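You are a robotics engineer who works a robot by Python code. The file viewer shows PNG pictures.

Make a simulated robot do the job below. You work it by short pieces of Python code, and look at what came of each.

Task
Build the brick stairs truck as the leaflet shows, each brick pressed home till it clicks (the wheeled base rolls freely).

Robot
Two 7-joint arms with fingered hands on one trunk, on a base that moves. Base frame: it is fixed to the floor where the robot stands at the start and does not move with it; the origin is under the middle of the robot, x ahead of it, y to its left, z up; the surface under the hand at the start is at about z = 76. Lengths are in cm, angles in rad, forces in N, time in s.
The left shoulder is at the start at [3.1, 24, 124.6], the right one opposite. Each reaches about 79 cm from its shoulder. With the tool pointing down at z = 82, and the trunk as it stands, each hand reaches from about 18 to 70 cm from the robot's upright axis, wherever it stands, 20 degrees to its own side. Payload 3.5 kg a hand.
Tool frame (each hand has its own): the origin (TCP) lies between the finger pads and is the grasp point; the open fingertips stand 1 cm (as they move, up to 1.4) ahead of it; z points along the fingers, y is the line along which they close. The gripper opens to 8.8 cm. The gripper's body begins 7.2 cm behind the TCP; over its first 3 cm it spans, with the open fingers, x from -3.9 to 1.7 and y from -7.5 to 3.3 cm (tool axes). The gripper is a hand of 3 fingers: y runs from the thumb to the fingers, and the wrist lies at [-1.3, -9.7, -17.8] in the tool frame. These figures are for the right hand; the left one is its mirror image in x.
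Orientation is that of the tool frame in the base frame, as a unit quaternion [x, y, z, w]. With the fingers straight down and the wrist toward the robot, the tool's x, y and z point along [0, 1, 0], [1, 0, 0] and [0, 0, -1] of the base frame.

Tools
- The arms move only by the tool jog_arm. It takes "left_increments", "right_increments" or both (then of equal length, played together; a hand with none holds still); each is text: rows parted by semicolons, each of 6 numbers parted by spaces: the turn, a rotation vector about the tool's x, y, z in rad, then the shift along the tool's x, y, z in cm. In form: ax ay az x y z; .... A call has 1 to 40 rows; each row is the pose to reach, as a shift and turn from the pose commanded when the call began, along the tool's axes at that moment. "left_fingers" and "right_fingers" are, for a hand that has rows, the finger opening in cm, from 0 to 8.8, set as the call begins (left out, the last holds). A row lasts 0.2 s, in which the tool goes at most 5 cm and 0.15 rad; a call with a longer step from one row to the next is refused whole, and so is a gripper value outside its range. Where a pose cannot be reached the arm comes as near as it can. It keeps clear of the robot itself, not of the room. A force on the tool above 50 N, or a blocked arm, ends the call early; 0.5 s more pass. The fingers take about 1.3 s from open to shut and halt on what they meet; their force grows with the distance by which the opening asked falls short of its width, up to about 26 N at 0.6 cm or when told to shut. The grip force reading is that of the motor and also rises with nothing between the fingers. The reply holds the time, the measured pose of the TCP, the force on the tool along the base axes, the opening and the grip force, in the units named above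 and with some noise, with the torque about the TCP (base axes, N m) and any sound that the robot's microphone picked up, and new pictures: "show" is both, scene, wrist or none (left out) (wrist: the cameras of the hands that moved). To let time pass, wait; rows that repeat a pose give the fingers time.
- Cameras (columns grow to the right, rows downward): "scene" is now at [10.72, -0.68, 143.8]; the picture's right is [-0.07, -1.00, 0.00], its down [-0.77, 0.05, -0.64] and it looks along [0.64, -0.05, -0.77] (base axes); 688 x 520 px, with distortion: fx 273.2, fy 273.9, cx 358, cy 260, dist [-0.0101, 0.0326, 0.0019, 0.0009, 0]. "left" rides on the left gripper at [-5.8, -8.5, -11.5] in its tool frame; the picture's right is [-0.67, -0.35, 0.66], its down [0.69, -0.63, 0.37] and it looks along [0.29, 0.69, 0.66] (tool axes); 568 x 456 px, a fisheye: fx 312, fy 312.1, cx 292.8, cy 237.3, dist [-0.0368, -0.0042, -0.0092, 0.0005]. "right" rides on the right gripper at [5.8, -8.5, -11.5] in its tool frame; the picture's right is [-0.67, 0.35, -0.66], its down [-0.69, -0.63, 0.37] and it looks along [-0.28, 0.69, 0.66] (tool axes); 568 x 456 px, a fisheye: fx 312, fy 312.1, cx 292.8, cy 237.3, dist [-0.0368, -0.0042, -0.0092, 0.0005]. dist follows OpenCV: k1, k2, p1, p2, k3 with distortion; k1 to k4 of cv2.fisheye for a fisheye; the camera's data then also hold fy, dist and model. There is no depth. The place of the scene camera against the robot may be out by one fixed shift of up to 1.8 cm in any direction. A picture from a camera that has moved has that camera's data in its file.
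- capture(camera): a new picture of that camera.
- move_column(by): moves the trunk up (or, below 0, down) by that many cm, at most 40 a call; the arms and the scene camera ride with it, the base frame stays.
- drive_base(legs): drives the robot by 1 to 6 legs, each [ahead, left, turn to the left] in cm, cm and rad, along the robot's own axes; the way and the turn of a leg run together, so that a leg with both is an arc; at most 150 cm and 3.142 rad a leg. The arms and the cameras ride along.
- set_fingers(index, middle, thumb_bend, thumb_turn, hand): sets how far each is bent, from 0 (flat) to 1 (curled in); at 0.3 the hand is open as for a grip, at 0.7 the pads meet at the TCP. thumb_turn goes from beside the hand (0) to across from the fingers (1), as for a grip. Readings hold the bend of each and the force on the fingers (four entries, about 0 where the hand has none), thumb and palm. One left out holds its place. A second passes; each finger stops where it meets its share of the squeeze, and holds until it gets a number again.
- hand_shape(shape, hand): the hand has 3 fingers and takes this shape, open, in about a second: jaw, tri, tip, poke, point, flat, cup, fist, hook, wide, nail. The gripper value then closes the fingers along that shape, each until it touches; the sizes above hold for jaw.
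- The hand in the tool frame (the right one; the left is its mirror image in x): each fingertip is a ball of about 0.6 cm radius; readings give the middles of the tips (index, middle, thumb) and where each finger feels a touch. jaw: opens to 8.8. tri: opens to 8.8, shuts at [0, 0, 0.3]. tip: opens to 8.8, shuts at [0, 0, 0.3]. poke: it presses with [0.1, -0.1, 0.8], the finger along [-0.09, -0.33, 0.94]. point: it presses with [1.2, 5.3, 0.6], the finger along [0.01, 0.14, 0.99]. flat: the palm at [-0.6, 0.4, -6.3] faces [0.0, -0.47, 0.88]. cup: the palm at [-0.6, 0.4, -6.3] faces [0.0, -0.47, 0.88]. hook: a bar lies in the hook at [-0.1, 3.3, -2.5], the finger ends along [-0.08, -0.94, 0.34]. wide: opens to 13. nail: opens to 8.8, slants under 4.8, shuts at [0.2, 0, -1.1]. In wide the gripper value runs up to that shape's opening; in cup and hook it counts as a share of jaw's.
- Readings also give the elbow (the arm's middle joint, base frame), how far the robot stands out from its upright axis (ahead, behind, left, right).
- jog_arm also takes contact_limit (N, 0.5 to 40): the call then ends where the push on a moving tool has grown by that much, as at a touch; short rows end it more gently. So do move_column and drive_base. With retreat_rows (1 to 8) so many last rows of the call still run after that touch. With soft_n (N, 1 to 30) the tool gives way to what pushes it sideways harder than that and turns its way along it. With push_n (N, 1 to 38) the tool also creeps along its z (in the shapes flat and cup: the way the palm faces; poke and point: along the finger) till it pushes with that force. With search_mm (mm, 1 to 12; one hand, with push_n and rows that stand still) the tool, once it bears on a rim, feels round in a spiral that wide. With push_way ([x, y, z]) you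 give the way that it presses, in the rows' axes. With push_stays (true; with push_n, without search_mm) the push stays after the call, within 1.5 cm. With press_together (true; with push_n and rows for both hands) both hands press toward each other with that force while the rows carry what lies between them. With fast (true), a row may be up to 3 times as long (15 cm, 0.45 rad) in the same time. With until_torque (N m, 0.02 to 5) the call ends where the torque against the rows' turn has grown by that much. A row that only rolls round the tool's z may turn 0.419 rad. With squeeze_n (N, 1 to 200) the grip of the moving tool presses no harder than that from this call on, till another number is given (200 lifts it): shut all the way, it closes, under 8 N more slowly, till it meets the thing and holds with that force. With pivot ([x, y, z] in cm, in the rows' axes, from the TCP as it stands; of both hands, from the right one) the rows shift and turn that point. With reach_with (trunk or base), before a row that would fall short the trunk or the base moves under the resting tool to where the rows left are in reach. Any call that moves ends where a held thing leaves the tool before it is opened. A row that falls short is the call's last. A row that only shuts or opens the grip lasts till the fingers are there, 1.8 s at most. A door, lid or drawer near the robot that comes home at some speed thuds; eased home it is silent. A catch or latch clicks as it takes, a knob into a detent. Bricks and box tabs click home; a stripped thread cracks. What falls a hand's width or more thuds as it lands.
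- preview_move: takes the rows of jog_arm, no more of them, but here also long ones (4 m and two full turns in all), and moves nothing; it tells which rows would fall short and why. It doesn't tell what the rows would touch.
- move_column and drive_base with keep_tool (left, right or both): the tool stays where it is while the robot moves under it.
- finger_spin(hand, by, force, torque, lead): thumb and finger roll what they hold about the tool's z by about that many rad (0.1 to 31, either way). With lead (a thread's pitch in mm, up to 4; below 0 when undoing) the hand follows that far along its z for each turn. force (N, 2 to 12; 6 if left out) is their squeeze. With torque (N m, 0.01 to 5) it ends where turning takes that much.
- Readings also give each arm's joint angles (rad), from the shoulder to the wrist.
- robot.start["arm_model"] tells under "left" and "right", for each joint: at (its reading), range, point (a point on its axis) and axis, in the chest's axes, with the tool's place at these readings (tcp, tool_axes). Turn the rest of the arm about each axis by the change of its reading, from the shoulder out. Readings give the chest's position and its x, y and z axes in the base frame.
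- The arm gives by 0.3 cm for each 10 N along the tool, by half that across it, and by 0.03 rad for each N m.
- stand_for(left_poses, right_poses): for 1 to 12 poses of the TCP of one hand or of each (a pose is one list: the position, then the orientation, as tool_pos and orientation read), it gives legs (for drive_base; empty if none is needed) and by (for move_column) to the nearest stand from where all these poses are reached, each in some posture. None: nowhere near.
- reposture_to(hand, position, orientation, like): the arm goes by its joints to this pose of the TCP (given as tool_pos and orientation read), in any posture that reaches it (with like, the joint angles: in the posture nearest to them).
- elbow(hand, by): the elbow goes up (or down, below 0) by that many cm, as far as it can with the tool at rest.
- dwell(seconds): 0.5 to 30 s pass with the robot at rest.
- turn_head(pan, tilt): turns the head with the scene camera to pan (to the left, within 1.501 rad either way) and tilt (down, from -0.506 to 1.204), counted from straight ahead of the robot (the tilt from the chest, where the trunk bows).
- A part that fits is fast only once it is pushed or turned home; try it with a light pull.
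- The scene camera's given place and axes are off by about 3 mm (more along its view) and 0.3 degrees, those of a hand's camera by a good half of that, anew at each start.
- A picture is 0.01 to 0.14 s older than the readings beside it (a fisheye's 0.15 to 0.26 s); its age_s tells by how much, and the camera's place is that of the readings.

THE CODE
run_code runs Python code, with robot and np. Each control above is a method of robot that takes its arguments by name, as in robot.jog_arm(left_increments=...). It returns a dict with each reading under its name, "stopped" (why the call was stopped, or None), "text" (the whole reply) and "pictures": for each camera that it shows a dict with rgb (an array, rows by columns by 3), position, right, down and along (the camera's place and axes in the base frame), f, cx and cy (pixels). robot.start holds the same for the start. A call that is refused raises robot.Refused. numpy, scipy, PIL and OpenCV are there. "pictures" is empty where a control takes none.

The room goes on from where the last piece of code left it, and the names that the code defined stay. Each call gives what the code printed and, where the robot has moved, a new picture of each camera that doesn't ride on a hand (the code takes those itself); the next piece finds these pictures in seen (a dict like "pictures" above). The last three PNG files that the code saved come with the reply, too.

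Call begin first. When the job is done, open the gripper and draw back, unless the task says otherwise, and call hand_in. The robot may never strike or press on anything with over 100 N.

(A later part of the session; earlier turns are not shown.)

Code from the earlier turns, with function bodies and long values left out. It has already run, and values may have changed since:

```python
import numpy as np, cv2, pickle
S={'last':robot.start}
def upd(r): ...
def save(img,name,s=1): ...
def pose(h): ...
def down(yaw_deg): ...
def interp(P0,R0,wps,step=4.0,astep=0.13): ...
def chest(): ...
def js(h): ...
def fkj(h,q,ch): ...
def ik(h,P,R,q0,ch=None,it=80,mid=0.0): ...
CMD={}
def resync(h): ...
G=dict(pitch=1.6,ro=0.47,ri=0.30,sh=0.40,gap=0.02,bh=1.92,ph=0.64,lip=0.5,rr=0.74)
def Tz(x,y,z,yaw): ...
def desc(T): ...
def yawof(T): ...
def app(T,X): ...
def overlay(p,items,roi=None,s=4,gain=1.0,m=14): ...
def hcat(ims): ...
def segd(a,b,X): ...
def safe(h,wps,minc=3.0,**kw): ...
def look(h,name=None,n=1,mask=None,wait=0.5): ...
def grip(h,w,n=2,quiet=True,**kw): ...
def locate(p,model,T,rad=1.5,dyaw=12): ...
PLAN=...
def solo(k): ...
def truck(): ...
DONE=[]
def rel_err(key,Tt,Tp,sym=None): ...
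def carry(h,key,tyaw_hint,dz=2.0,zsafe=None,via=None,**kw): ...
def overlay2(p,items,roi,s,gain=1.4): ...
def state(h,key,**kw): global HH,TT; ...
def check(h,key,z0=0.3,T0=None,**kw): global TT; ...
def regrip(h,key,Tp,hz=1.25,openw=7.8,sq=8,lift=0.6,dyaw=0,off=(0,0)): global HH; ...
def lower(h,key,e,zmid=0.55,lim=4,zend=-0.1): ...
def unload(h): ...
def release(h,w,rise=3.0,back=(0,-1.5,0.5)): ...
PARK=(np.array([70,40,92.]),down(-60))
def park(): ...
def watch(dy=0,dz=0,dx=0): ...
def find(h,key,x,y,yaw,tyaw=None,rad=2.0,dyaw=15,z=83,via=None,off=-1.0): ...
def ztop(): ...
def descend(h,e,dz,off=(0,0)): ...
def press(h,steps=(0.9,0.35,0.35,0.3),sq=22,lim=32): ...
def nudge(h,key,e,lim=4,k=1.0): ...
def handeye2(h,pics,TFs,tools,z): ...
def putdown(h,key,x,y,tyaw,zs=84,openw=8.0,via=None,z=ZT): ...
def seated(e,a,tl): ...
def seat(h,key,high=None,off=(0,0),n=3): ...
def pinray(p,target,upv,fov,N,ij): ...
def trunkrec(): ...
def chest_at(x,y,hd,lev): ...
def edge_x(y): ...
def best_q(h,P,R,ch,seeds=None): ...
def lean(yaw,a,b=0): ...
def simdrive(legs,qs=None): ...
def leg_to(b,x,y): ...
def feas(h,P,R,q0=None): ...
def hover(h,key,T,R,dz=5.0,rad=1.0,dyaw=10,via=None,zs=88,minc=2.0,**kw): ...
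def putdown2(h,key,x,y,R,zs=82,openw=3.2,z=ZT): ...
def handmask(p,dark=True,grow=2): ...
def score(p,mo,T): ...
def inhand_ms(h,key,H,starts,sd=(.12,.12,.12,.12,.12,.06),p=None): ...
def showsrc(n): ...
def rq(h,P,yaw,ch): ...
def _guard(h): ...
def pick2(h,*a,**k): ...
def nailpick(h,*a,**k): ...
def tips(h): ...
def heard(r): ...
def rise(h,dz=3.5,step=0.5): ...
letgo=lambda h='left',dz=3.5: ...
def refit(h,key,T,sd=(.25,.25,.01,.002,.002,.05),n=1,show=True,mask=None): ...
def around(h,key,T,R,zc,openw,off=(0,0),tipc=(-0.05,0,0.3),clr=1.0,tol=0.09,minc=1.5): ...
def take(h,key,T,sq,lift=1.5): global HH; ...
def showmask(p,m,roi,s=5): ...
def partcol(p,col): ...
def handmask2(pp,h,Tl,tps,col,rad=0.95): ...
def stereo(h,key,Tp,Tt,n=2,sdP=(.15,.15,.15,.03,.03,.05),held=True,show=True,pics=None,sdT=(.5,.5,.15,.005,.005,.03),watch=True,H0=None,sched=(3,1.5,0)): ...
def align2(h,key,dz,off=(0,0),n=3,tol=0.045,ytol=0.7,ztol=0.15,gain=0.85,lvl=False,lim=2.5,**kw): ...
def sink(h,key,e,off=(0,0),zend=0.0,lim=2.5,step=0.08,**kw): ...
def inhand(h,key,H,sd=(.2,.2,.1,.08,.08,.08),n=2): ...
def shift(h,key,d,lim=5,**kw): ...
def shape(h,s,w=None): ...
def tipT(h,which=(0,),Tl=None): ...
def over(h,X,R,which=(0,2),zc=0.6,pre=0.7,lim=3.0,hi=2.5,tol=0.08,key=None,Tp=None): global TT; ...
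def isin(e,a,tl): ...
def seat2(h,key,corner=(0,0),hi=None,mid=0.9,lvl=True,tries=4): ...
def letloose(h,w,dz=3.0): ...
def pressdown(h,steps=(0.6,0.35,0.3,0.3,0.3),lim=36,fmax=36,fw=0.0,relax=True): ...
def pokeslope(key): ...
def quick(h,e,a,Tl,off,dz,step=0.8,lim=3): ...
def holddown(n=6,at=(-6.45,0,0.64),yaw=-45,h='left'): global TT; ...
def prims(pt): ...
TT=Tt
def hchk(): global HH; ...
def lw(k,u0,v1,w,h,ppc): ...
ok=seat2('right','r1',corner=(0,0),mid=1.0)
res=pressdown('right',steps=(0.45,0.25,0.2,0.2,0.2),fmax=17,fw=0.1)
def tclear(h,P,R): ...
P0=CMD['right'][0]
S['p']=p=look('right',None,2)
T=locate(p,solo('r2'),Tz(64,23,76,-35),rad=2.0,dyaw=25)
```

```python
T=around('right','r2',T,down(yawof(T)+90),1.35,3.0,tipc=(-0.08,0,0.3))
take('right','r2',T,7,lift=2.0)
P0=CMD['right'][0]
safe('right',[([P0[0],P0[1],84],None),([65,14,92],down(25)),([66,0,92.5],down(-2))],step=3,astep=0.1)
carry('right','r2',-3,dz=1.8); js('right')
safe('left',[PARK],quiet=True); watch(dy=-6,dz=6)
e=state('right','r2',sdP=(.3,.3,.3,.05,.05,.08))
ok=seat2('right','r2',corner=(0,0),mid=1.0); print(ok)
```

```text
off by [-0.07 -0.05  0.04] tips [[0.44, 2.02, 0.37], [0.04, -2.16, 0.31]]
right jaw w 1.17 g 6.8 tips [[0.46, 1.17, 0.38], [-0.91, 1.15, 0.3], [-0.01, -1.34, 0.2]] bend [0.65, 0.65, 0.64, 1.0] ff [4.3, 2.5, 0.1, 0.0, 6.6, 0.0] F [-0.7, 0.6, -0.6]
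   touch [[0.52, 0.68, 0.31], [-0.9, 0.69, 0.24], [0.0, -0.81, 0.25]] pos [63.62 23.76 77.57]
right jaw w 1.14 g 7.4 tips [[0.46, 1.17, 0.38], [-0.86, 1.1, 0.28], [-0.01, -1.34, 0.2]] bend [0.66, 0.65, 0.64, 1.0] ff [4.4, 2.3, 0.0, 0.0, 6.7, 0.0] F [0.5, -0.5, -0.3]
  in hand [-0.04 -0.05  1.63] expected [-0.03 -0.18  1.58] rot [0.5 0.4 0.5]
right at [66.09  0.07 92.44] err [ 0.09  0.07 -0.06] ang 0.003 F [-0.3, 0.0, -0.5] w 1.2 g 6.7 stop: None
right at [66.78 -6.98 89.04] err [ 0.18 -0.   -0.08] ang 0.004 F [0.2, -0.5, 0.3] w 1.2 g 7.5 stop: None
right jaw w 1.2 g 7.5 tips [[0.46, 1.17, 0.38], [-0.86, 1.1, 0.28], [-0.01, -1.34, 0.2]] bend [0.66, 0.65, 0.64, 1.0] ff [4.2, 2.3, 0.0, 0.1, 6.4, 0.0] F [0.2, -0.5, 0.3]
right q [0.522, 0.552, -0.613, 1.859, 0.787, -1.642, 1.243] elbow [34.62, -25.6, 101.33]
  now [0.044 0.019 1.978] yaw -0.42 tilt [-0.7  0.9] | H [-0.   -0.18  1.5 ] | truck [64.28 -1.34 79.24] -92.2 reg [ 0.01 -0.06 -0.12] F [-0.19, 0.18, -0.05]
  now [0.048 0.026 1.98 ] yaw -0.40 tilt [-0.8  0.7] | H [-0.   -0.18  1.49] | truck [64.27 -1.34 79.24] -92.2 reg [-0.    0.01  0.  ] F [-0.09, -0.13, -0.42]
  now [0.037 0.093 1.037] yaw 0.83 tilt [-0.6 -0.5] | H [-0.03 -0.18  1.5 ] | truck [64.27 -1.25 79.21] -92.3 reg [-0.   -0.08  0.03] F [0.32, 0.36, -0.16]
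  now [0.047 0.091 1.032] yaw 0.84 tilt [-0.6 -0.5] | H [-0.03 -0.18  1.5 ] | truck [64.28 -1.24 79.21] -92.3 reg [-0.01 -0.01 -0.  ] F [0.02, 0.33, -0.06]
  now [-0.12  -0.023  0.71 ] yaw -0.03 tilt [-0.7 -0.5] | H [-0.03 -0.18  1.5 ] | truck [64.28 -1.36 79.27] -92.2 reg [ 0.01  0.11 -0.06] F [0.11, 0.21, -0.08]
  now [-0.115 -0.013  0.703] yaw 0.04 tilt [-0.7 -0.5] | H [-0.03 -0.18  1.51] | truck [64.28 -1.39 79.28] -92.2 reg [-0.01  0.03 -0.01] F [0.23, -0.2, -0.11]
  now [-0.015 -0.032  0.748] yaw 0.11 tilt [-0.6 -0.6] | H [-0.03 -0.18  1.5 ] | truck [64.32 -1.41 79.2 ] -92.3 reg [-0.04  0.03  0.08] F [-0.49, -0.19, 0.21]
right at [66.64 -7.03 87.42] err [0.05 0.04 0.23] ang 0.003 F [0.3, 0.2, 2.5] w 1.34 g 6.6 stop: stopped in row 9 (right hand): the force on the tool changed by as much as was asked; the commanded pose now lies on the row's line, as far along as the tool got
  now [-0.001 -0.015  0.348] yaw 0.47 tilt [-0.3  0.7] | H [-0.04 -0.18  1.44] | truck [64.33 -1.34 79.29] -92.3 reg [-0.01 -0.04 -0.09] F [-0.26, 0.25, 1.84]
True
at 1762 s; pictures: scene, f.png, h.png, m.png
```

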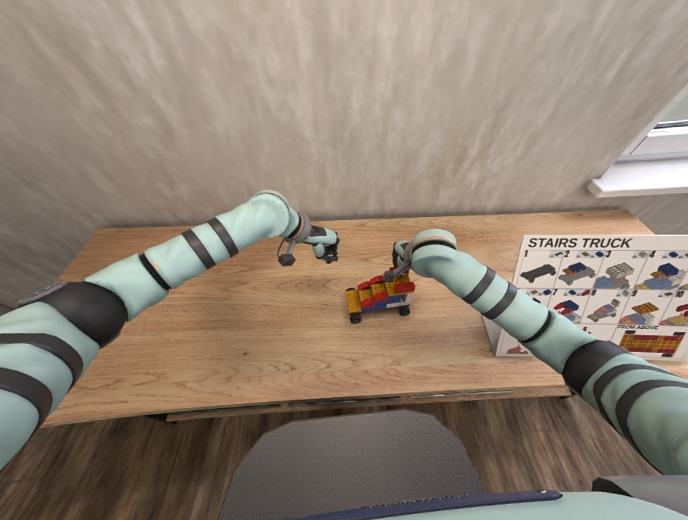

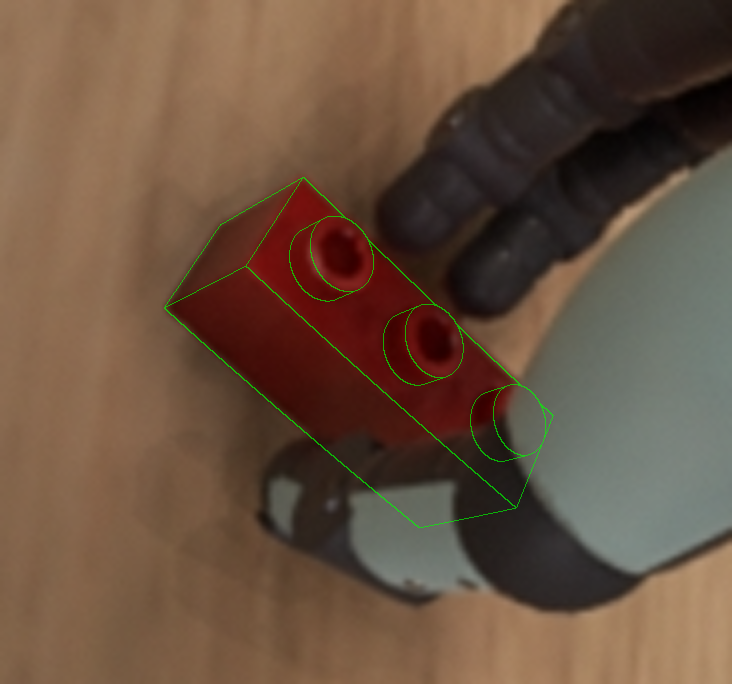

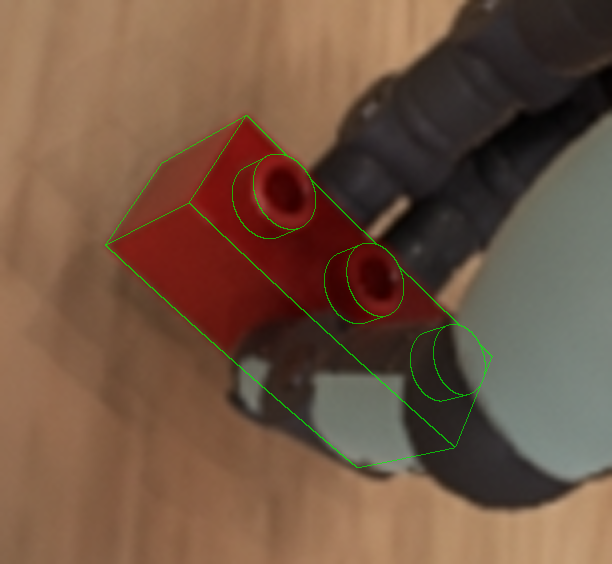

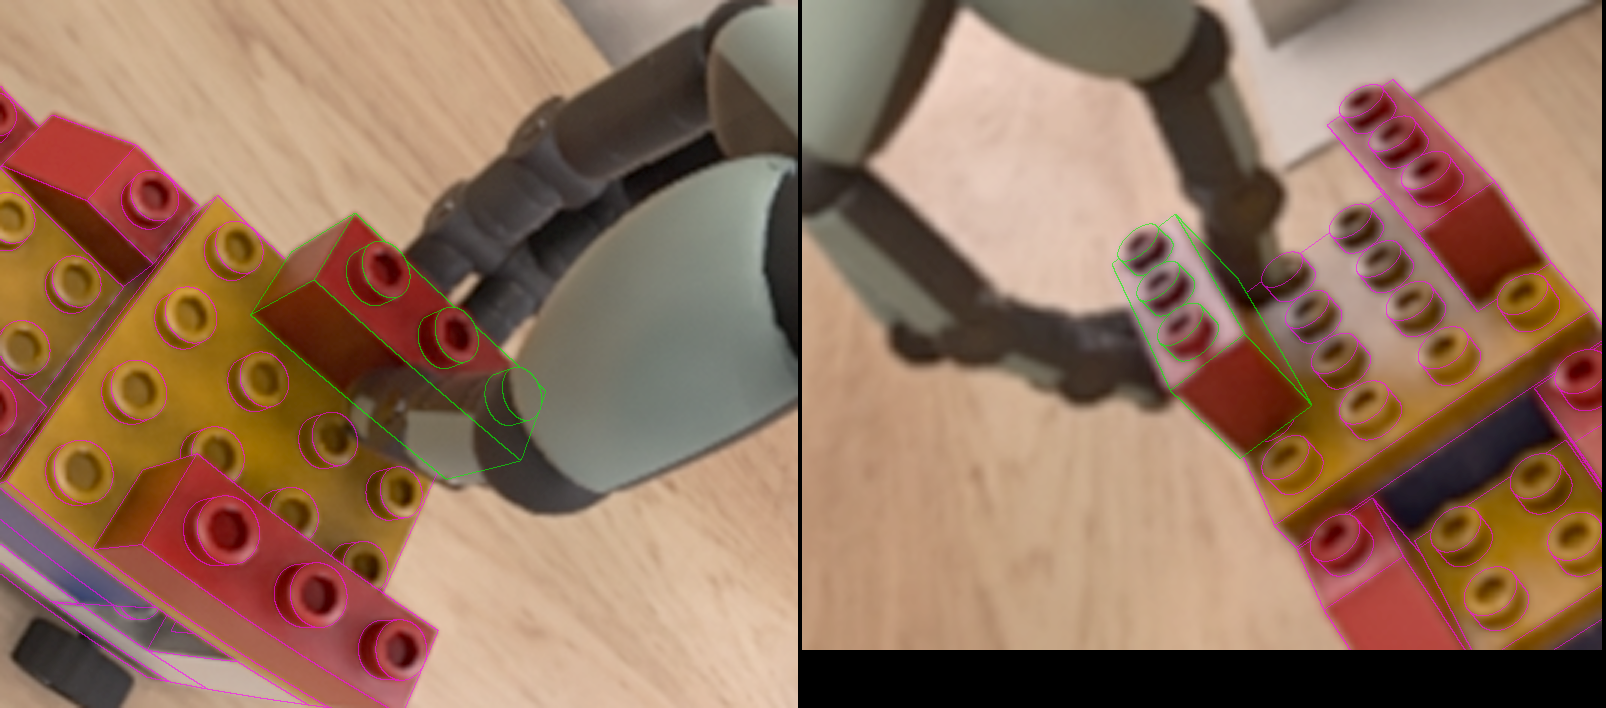

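```python
grip('right',0,n=2,squeeze_n=16)
res=pressdown('right',steps=(0.4,0.25,0.2),fmax=11,lim=16); print(res)
letloose('right',2.7,dz=3.4); Tp=check('right','r2',z0=0.05 if res else 0.2)
if not res:
    e,a,tl,_=rel_err('r2',TT,Tp)
    holddown(6)
    shape('right','poke')
    x=5.6+(0.8 if tl[0]<-3 else -0.8 if tl[0]>3 else 0)
    over('right',(x,2.37,6.4+e[2]+1.92+(0.42 if x==5.6 else 0.35)),down(yawof(TT)+90),which=(0,),key='r2')
    res=pressdown('right',steps=(0.45,0.25,0.2,0.2,0.2),fmax=18,fw=0.1); print(res)
    rise('right',3.0)
    Tp=check('right','r2',z0=0.05 if res else 0.2)
```

```text
press 0.4 z 87.27 F [-1.2, 0.0, 6.3] tips [[0.47, 0.99, 0.31], [-0.14, -1.3, 0.19]] None None
  press 0.25 z 86.9 F [0.1, 0.0, 6.5] tips [[0.47, 0.99, 0.31], [-0.14, -1.3, 0.19]] click None
click
  check r2 [0.009 0.014 0.02 ] yaw 1.09 tilt [-0.1 -0.6] | truck xyz [64.298 -1.407 79.22 ] yaw -92.33 up(-0.1,0.1)deg reg [0.03 0.05 0.07]
at 1769 s; pictures: scene, m.png
```

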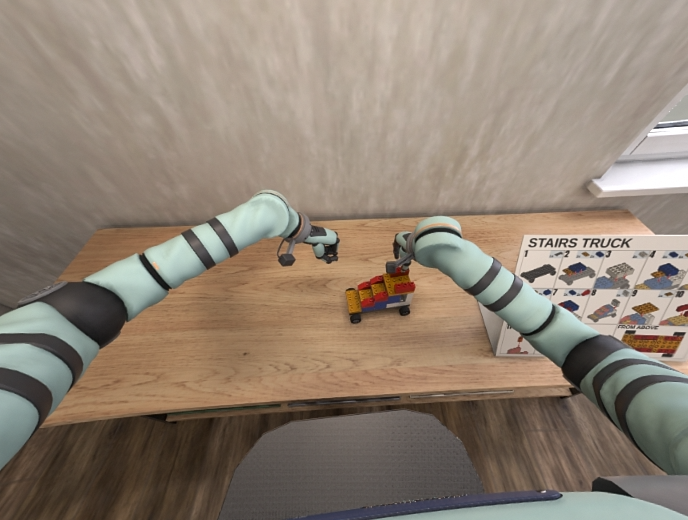

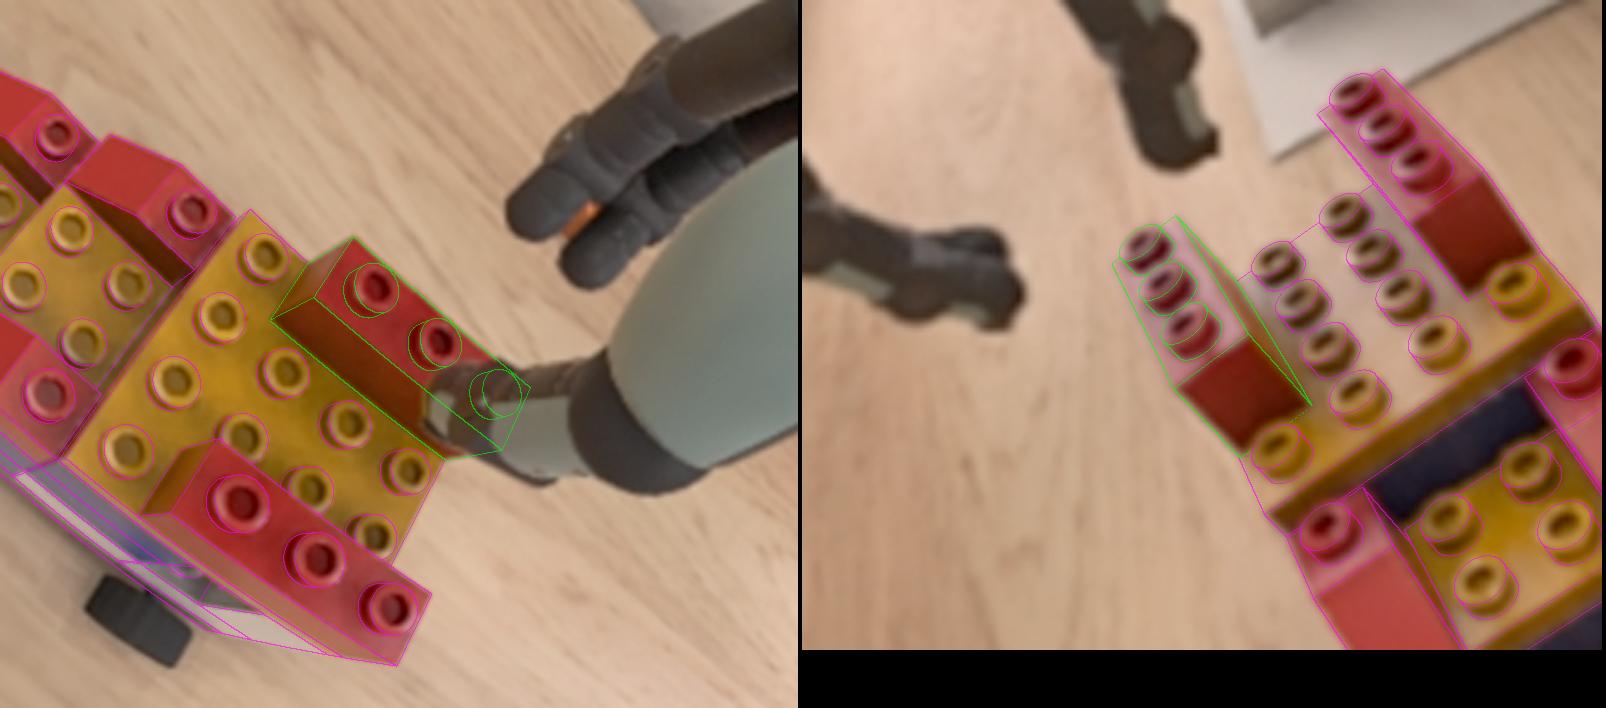

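```python
DONE.append('r2'); park()
shape('right','tip',2.8)
r=upd(robot.elbow(hand='right',by=-3)); resync('right'); js('right')
for y in (-40,-25,-10):
    print(y,feas('right',[82.05,-15.15,77.5],down(y)),tclear('right',[82.05,-15.15,77.5],down(y)))
print(G)
```

```text
right q [0.447, 0.414, -0.452, 1.885, 0.744, -1.731, 1.117] elbow [33.49, -22.0, 98.88]
-40 clear [11.3 14.2  8.8] e 1.1 marg 0.10(j4) elb 0.13 | right hand would fall short: row 1 (row 1: the arm is stretched; short [11.3, 4.5, 4.7, 7.9]
-25 clear [ 9.3 13.8  7.8] e 0.0 marg 0.18(j4) elb 0.22 | every row is in reach right fingertips at the last pose, as now bent ( [10.9, 4.3, 4.8, 6.7]
-10 clear [ 6.6 13.8  7.6] e 0.0 marg 0.35(j4) elb 0.38 | every row is in reach right fingertips at the last pose, as now bent ( [11.1, 5.0, 5.5, 4.8]
{'pitch': 1.6, 'ro': 0.46, 'ri': 0.3, 'sh': 0.42, 'gap': 0.03, 'bh': 1.92, 'ph': 0.64, 'lip': 0.64, 'rr': 0.74}
at 1776 s; pictures: scene
```

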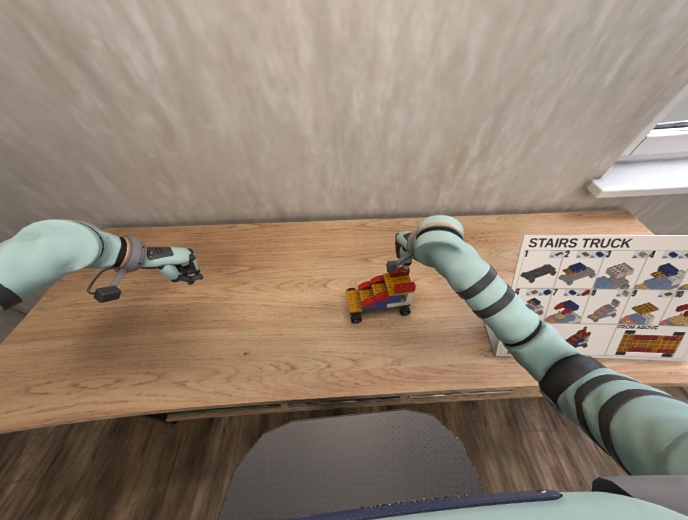

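```python
import glob
import re
src=''
for i in range(1,14):
    src+='\n#### lib%d\n'%i+open('lib%d.py'%i).read()
def showdef(n):
    ms=list(re.finditer(r'^def %s\(.*?(?=^\S)'%n,src+'\nX',re.S|re.M))
    print(ms[-1].group(0) if ms else 'no src '+n)
for n in ['safe','look','locate','solo','around','take','state','seat2','align2','sink','isin','shift','pressdown','letloose','check','over','holddown','column','rise','shape']:
    showdef(n)
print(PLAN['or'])
```

```text
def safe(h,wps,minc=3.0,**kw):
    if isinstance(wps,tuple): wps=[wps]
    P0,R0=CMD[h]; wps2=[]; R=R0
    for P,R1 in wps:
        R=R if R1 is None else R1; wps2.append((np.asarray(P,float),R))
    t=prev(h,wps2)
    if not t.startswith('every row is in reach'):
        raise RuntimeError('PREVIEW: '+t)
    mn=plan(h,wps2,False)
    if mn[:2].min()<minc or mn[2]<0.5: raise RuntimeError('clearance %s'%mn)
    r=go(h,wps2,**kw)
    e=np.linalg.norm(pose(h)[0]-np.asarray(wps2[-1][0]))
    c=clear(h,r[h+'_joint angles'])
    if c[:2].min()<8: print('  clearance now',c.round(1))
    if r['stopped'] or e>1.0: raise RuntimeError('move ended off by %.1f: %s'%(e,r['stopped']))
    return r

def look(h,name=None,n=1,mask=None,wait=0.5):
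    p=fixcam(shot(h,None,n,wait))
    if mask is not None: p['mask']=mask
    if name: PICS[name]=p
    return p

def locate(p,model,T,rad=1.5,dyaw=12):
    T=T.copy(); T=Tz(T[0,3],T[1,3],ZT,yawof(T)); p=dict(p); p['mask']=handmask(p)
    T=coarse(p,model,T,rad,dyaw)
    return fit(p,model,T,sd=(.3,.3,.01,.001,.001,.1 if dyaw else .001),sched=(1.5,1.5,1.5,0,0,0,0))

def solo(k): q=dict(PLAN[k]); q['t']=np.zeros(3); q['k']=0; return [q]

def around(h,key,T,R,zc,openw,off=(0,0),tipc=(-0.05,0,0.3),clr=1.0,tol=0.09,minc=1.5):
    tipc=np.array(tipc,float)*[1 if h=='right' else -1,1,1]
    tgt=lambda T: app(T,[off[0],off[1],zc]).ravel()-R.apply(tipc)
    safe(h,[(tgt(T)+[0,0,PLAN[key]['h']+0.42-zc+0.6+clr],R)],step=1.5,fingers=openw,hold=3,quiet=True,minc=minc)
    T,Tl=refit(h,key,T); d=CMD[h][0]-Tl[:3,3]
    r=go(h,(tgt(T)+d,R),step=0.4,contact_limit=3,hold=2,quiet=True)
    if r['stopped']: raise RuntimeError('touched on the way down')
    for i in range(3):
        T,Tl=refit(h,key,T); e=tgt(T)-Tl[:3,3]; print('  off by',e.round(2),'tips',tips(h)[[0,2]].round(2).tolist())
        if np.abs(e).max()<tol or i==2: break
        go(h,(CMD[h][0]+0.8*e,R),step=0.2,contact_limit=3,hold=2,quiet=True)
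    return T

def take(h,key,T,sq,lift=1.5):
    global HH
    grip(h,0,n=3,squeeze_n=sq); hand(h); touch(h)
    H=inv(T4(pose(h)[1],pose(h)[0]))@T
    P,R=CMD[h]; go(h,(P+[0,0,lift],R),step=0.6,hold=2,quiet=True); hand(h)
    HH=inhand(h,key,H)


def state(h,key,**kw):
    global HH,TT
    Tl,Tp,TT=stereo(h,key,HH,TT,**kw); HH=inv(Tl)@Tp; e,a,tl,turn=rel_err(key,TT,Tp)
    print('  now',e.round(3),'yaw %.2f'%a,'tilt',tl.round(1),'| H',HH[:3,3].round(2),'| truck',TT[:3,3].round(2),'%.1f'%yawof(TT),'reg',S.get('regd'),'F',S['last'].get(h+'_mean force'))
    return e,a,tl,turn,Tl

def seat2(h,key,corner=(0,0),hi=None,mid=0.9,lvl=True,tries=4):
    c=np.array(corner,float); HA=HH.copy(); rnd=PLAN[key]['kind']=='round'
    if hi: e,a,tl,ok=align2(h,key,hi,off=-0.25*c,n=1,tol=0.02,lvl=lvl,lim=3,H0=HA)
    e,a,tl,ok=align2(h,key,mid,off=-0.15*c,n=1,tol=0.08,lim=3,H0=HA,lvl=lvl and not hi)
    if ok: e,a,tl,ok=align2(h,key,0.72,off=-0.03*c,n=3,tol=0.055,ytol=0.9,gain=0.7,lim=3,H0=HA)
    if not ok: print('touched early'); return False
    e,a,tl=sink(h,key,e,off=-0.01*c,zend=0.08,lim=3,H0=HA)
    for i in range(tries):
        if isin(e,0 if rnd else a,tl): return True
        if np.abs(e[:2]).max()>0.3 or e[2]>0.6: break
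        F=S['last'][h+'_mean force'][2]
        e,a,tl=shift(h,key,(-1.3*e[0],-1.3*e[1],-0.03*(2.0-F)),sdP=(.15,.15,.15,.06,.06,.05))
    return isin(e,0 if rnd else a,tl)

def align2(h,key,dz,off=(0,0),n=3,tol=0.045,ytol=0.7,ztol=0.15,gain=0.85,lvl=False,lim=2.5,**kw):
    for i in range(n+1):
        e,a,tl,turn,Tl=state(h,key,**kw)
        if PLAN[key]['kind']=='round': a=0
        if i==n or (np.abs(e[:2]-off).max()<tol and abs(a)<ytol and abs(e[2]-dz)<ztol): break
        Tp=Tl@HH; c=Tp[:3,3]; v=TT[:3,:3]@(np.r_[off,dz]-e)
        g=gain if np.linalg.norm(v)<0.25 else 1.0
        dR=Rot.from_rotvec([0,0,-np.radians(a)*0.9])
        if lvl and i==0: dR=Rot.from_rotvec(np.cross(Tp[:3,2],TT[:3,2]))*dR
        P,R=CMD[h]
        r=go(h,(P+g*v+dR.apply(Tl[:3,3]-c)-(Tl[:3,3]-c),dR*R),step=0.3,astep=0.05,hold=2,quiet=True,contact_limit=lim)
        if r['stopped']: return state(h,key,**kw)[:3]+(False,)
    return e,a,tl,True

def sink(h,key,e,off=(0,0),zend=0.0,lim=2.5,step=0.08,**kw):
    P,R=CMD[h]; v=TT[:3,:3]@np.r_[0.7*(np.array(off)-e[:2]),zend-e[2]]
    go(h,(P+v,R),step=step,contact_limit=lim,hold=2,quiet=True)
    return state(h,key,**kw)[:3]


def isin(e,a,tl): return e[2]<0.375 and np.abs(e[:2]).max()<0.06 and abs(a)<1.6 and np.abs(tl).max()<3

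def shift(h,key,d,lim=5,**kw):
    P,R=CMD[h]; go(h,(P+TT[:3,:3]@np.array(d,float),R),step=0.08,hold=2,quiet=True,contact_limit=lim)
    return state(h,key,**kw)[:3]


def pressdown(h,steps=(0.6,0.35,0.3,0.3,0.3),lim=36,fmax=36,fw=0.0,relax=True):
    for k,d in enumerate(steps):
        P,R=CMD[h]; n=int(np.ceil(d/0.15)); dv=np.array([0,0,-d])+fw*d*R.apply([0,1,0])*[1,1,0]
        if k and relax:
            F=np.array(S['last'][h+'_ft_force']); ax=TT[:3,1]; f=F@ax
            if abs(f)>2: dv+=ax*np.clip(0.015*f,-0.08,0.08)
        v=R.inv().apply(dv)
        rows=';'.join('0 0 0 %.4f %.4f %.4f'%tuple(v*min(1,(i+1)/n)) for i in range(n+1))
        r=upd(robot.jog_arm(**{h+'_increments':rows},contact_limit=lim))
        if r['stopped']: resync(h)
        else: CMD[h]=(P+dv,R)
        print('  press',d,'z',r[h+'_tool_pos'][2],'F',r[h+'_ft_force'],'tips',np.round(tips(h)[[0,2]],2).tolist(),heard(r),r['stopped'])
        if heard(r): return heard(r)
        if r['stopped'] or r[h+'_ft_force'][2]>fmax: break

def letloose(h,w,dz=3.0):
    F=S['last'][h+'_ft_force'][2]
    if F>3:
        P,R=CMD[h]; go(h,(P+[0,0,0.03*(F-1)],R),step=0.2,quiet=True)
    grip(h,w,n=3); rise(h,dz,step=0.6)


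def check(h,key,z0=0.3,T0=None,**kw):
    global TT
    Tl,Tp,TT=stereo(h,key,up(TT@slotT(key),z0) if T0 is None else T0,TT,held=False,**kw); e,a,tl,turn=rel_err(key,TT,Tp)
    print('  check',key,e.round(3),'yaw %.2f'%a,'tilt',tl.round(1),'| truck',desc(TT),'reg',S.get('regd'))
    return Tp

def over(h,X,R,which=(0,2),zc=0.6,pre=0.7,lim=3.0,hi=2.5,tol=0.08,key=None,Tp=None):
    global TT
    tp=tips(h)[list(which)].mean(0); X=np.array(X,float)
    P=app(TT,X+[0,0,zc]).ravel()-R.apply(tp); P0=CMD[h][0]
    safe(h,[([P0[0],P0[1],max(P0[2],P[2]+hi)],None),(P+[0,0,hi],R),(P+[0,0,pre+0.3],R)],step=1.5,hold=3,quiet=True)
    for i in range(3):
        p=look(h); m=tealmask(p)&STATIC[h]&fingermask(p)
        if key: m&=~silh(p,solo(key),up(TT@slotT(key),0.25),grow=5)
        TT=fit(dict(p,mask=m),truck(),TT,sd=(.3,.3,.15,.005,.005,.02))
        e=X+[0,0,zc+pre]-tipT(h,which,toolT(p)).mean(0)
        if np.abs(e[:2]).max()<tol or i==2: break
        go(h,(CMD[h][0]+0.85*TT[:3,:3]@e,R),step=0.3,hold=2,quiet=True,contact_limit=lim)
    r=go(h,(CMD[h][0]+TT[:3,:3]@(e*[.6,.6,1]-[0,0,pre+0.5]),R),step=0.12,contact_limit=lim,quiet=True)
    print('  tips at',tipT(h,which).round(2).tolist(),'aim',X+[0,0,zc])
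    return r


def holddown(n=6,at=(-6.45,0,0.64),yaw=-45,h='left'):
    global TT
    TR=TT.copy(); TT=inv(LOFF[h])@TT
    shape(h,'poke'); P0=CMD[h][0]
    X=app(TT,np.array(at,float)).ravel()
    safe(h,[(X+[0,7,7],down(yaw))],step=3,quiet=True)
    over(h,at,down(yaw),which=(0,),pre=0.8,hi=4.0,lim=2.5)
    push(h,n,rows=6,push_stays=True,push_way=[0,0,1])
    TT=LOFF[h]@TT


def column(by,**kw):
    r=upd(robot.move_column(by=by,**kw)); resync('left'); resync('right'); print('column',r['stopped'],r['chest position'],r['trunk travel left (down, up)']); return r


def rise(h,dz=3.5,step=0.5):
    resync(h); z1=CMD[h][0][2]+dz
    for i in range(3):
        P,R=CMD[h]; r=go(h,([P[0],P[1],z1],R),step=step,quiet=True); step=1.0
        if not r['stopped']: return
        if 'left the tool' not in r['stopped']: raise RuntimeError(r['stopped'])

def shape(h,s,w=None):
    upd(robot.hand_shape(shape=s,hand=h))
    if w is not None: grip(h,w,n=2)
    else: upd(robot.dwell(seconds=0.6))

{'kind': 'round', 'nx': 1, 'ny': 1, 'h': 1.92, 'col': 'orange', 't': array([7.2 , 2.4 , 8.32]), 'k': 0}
at 1776 s; pictures: none, as the robot has not moved
```

```python
rise('right',3.5,step=1.0)
print(pose('right')[0], js('right'))
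from PIL import Image
r=robot.capture(camera='scene'); Image.fromarray(r['pictures']['scene']['rgb']).resize((1376,1040),Image.LANCZOS).save('a.png')
for y in (-10,-20,-30,0,10):
    for z in (84,77.5):
        print(y,z,feas('right',np.array([82.05,-15.15,z]),down(y)),tclear('right',[82.05,-15.15,z],down(y)))
showdef('refit'); showdef('inhand'); showdef('stereo')
```

```text
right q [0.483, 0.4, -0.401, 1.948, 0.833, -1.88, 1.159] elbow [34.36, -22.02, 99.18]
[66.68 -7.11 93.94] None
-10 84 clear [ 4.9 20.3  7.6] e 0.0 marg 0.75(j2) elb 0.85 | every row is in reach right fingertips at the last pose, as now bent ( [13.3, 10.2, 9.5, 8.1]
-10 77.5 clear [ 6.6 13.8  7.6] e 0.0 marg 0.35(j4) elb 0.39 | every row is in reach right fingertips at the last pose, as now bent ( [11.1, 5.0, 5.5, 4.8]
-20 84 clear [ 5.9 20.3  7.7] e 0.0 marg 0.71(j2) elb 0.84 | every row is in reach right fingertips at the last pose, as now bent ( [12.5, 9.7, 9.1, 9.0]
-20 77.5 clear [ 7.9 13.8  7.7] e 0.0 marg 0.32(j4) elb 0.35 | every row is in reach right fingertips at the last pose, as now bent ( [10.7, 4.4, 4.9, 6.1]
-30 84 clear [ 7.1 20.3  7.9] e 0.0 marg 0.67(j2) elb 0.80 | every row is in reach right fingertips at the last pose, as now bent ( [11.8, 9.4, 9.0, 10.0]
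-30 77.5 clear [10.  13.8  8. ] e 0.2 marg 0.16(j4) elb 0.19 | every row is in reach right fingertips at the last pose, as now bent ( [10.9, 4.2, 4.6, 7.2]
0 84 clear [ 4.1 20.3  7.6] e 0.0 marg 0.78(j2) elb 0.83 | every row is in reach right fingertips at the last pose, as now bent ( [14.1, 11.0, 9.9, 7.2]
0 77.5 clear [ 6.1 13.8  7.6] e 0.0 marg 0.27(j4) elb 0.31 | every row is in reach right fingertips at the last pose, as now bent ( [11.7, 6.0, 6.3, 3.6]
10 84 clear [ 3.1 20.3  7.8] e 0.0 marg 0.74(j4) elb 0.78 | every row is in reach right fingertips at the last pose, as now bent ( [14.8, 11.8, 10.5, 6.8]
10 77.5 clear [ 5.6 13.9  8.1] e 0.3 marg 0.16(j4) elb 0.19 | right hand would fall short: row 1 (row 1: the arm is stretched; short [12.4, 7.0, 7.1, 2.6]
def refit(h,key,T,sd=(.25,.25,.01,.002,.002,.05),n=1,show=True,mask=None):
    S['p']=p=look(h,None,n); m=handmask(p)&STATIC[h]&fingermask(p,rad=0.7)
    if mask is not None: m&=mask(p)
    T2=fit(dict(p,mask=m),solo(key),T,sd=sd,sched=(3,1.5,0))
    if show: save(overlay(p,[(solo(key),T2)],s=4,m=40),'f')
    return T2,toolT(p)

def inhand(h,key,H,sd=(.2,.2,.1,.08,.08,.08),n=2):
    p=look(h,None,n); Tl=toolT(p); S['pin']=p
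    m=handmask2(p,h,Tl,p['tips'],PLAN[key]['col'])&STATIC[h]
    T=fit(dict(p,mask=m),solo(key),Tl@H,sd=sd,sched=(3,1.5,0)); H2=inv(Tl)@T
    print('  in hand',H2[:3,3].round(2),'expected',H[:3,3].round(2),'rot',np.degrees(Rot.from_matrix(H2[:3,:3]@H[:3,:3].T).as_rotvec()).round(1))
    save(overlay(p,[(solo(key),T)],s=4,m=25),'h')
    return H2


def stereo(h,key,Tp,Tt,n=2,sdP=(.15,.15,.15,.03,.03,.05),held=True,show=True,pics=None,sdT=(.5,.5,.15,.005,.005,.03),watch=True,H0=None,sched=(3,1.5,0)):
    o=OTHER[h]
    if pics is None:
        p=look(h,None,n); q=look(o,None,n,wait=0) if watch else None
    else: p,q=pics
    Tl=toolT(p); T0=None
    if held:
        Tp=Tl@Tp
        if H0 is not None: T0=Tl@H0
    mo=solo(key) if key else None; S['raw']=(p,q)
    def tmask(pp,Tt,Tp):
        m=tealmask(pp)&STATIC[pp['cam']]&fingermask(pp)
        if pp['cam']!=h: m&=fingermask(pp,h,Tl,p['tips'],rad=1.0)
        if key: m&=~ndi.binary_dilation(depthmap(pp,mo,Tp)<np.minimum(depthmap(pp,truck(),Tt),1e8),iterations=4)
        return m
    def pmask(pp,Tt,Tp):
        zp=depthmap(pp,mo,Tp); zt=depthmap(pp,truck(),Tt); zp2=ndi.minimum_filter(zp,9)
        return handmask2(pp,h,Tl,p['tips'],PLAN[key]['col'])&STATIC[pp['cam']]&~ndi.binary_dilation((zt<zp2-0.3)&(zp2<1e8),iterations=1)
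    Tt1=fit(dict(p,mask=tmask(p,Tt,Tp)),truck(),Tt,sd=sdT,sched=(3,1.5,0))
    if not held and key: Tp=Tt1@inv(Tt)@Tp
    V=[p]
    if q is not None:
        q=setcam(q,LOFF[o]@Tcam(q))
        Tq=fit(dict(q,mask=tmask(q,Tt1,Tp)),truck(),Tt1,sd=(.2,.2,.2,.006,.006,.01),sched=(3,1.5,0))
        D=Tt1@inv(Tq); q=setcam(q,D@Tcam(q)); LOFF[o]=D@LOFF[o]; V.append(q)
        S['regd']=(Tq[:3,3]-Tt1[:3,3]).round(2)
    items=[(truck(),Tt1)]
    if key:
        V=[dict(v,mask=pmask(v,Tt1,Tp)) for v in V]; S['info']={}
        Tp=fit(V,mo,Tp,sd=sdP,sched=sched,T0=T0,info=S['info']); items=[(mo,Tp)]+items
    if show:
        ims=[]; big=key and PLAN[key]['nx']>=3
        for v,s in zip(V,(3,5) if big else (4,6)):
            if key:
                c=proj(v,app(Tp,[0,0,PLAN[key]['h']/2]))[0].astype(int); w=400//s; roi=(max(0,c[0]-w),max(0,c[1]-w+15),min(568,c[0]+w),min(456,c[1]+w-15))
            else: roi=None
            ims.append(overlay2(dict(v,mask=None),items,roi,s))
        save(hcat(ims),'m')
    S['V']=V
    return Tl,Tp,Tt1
at 1778 s; pictures: scene, a.png
```

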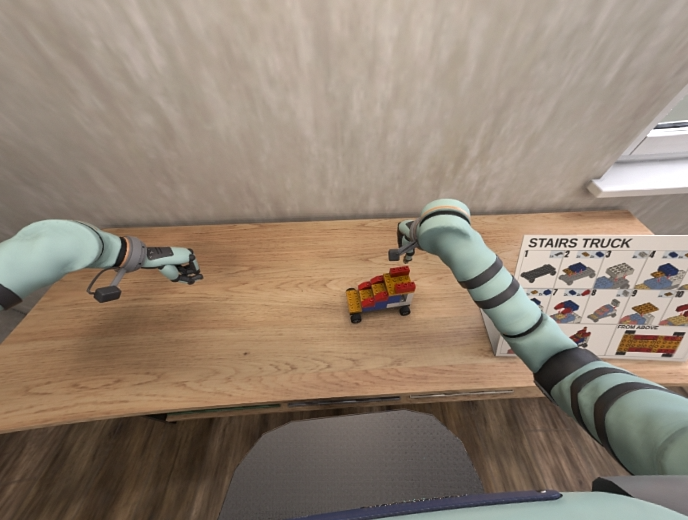

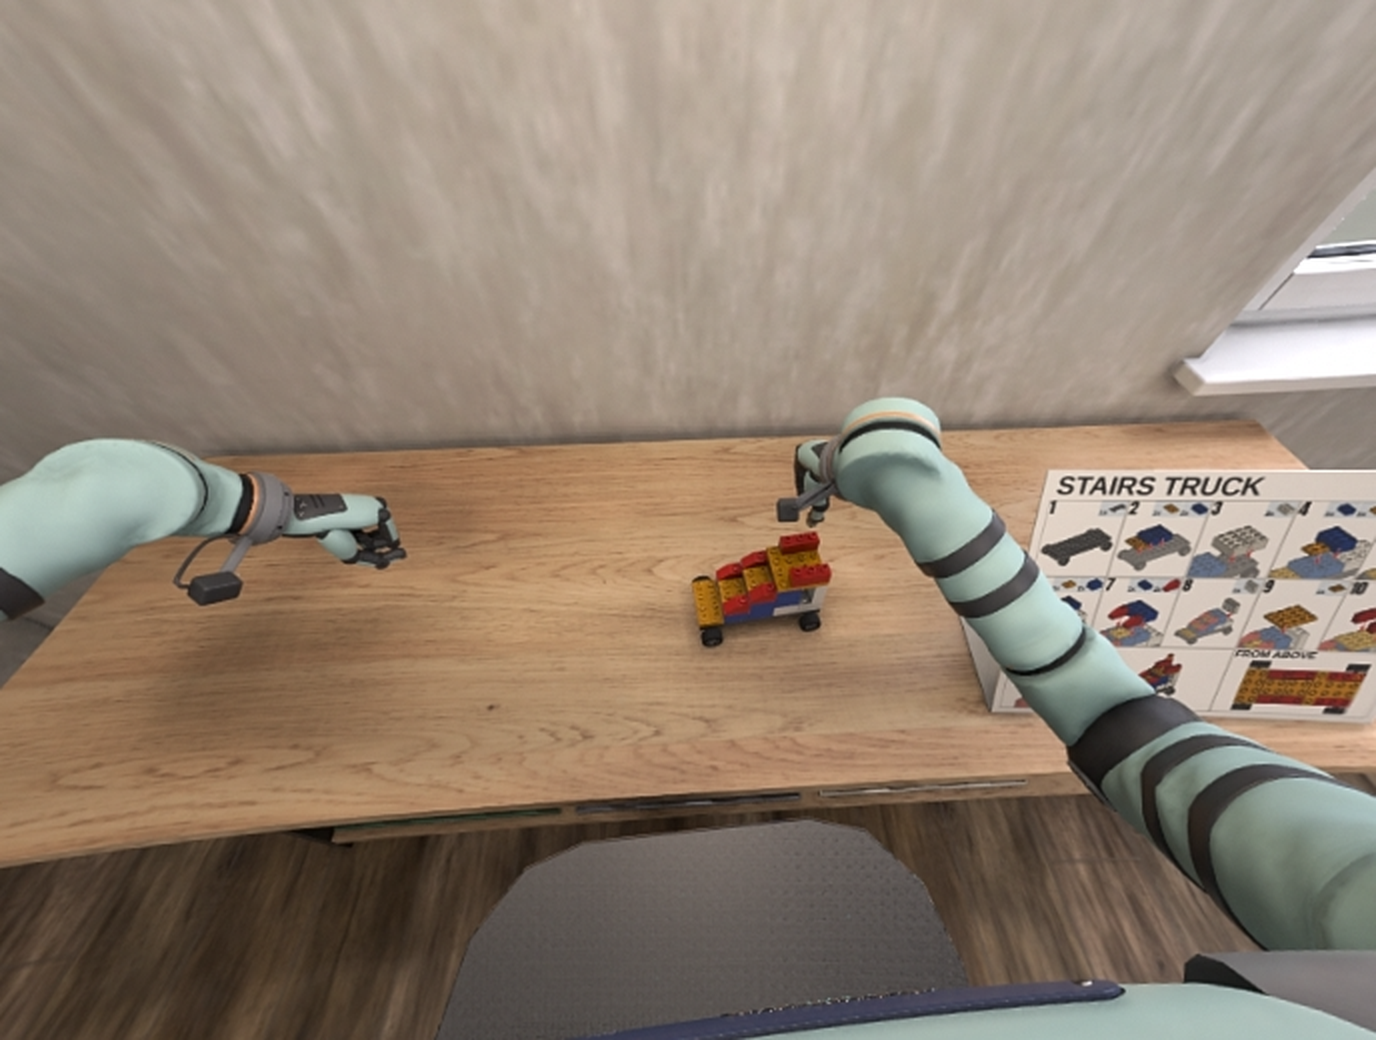

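```python
R=down(-12)
print(tclear('right',[82.05,-15.15,82.5],R))
safe('right',[([80,-15.15,93.5],R),([82.05,-15.15,88],R),([82.05,-15.15,82.0],R)],step=2.5,hold=3)
S['p']=p=look('right',None,2)
T=locate(p,solo('or'),Tz(82.05,-15.15,76,0),1.8,0)
print(desc(T)); save(overlay(p,[(solo('or'),T)],s=5,m=40),'f')
Image.fromarray(p['rgb']).resize((1136,912),Image.LANCZOS).save('w.png')
print(tips('right'), S['last']['right_opening'] if 'right_opening' in S['last'] else list(S['last'].keys()))
```

```text
[12.6, 8.9, 8.4, 7.3]
right at [ 81.93 -15.03  81.96] err [-0.12  0.12 -0.04] ang 0.002 F [-0.4, -0.4, -0.8] w 2.84 g 0.0 stop: None
  clearance now [ 5.2 18.4  7.8]
xyz [ 82.194 -15.092  76.002] yaw -0.00 up(0.0,-0.0)deg
[[ 0.12  1.91  0.38]
 [-0.81 -0.35 -4.  ]
 [-0.03 -2.08  0.27]] ['stopped', 'text', 'time', 'left_tool_pos', 'left_orientation', 'left_ft_force', 'left_mean force', 'left_moment', 'left_width', 'left_gripper_force', 'left_shape', 'left_bend', 'left_finger forces', 'left_fingertips', 'left_joint angles', 'left_elbow', 'right_tool_pos', 'right_orientation', 'right_ft_force', 'right_mean force', 'right_moment', 'right_width', 'right_gripper_force', 'right_shape', 'right_bend', 'right_finger forces', 'right_fingertips', 'right_joint angles', 'right_elbow', 'trunk travel left (down, up)', 'robot x, y, heading', 'stands out', 'chest position', 'chest axes', 'head pan, tilt', 'stops so far', 'pictures']
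at 1781 s; pictures: scene, f.png, w.png
```

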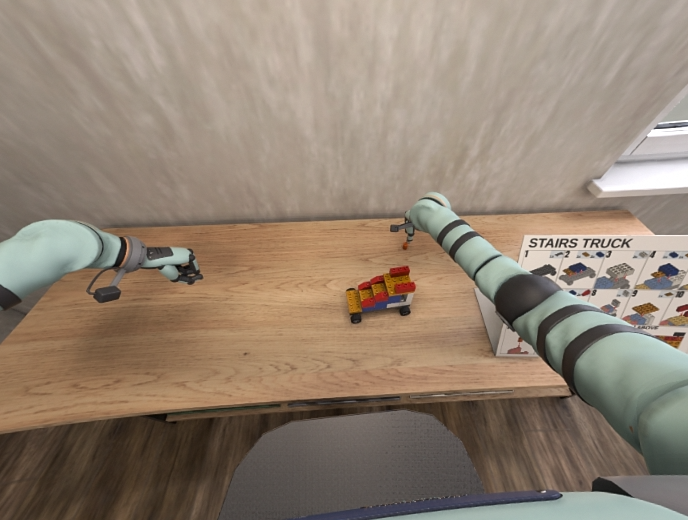

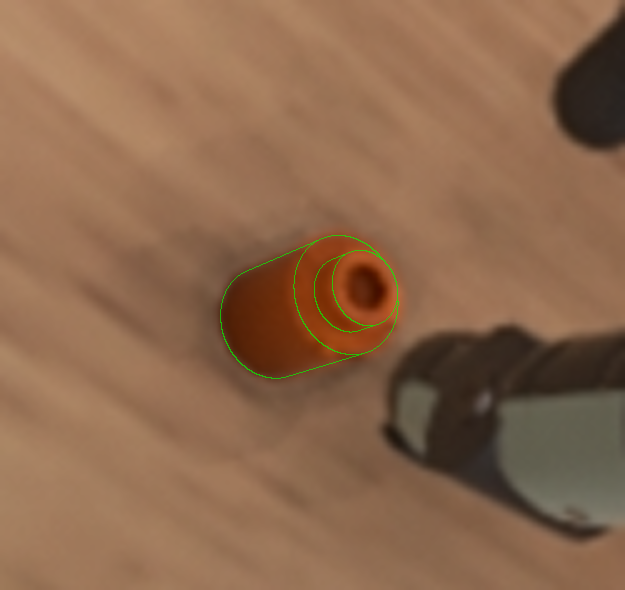

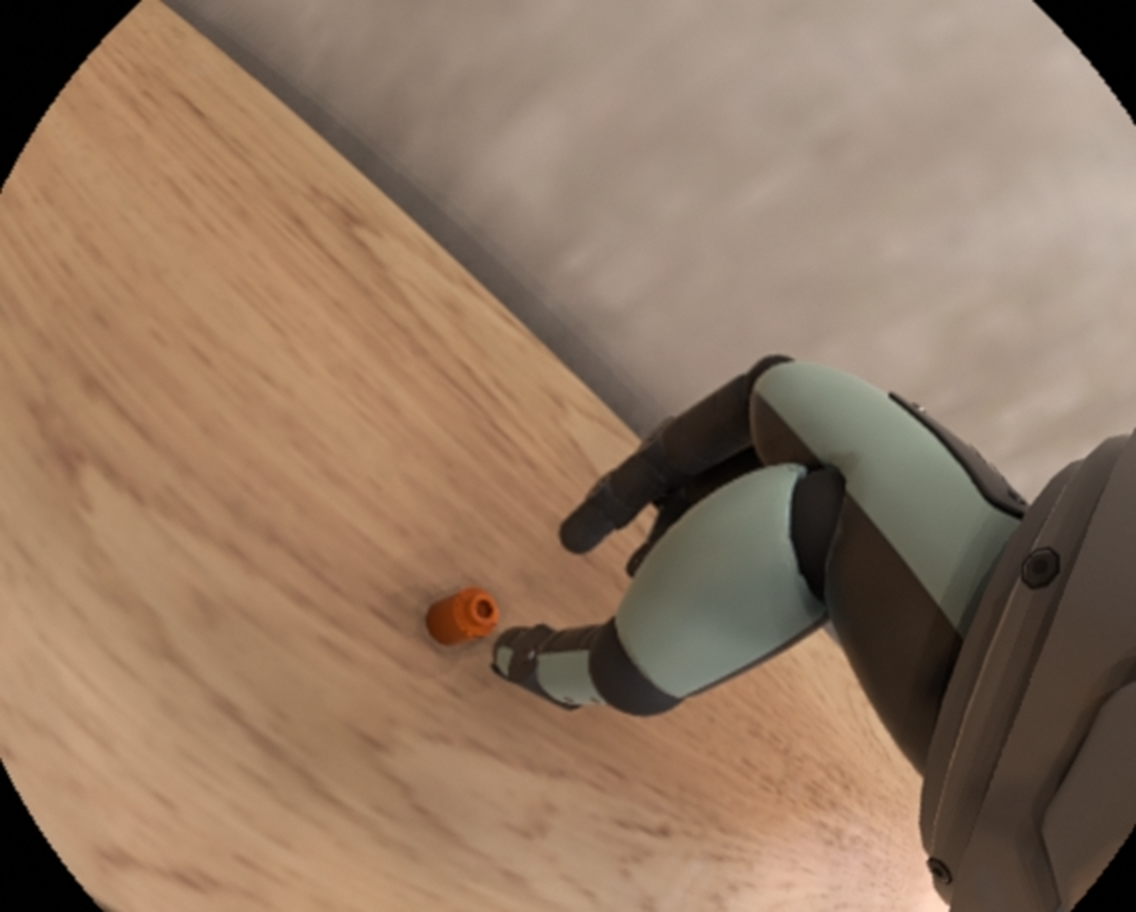

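```python
TO=T.copy()
grip('right',1.4,n=3,squeeze_n=4); 
L=[]
for i in range(3):
    upd(robot.dwell(seconds=0.5)); L.append(tips('right')[[0,2]])
print(np.mean(L,0).round(2), S['last']['right_width'])
TC=np.mean(L,0).mean(0); print(TC)
grip('right',2.8,n=3)
```

```text
[[ 0.05  1.31  0.46]
 [-0.02 -1.33  0.2 ]] 1.33
[ 0.015 -0.01   0.33 ]
at 1786 s; pictures: scene
```

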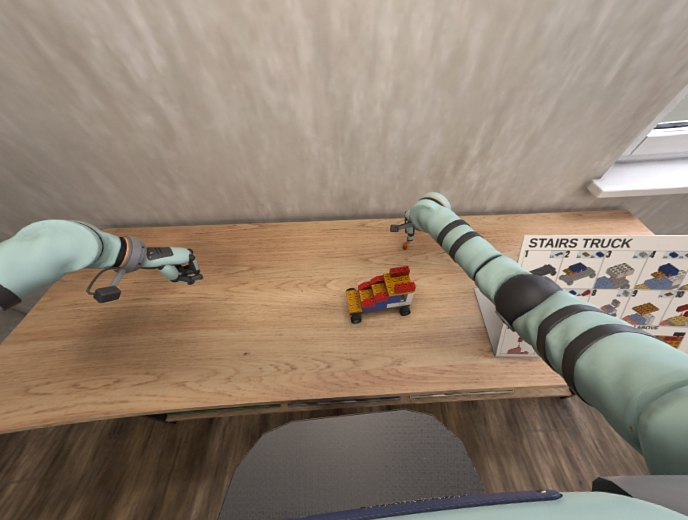

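```python
T=around('right','or',TO,R,1.2,2.8,tipc=(-0.02,0,0.33),tol=0.06)
print(desc(T), pose('right')[0]); js('right')
Image.fromarray(S['p']['rgb']).resize((1136,912),Image.LANCZOS).save('w.png')
```

```text
clearance now [ 5.6 16.7  7.6]
  off by [ 0.    0.01 -0.  ] tips [[-0.03, 1.99, 0.32], [-0.05, -1.92, 0.22]]
xyz [ 82.171 -15.111  76.004] yaw -2.13 up(-0.0,-0.0)deg [ 82.23 -15.18  77.57]
right q [0.942, 0.234, -0.49, 0.456, 0.536, -0.738, 0.688] elbow [46.01, -15.1, 106.92]
at 1790 s; pictures: scene, f.png, w.png
```

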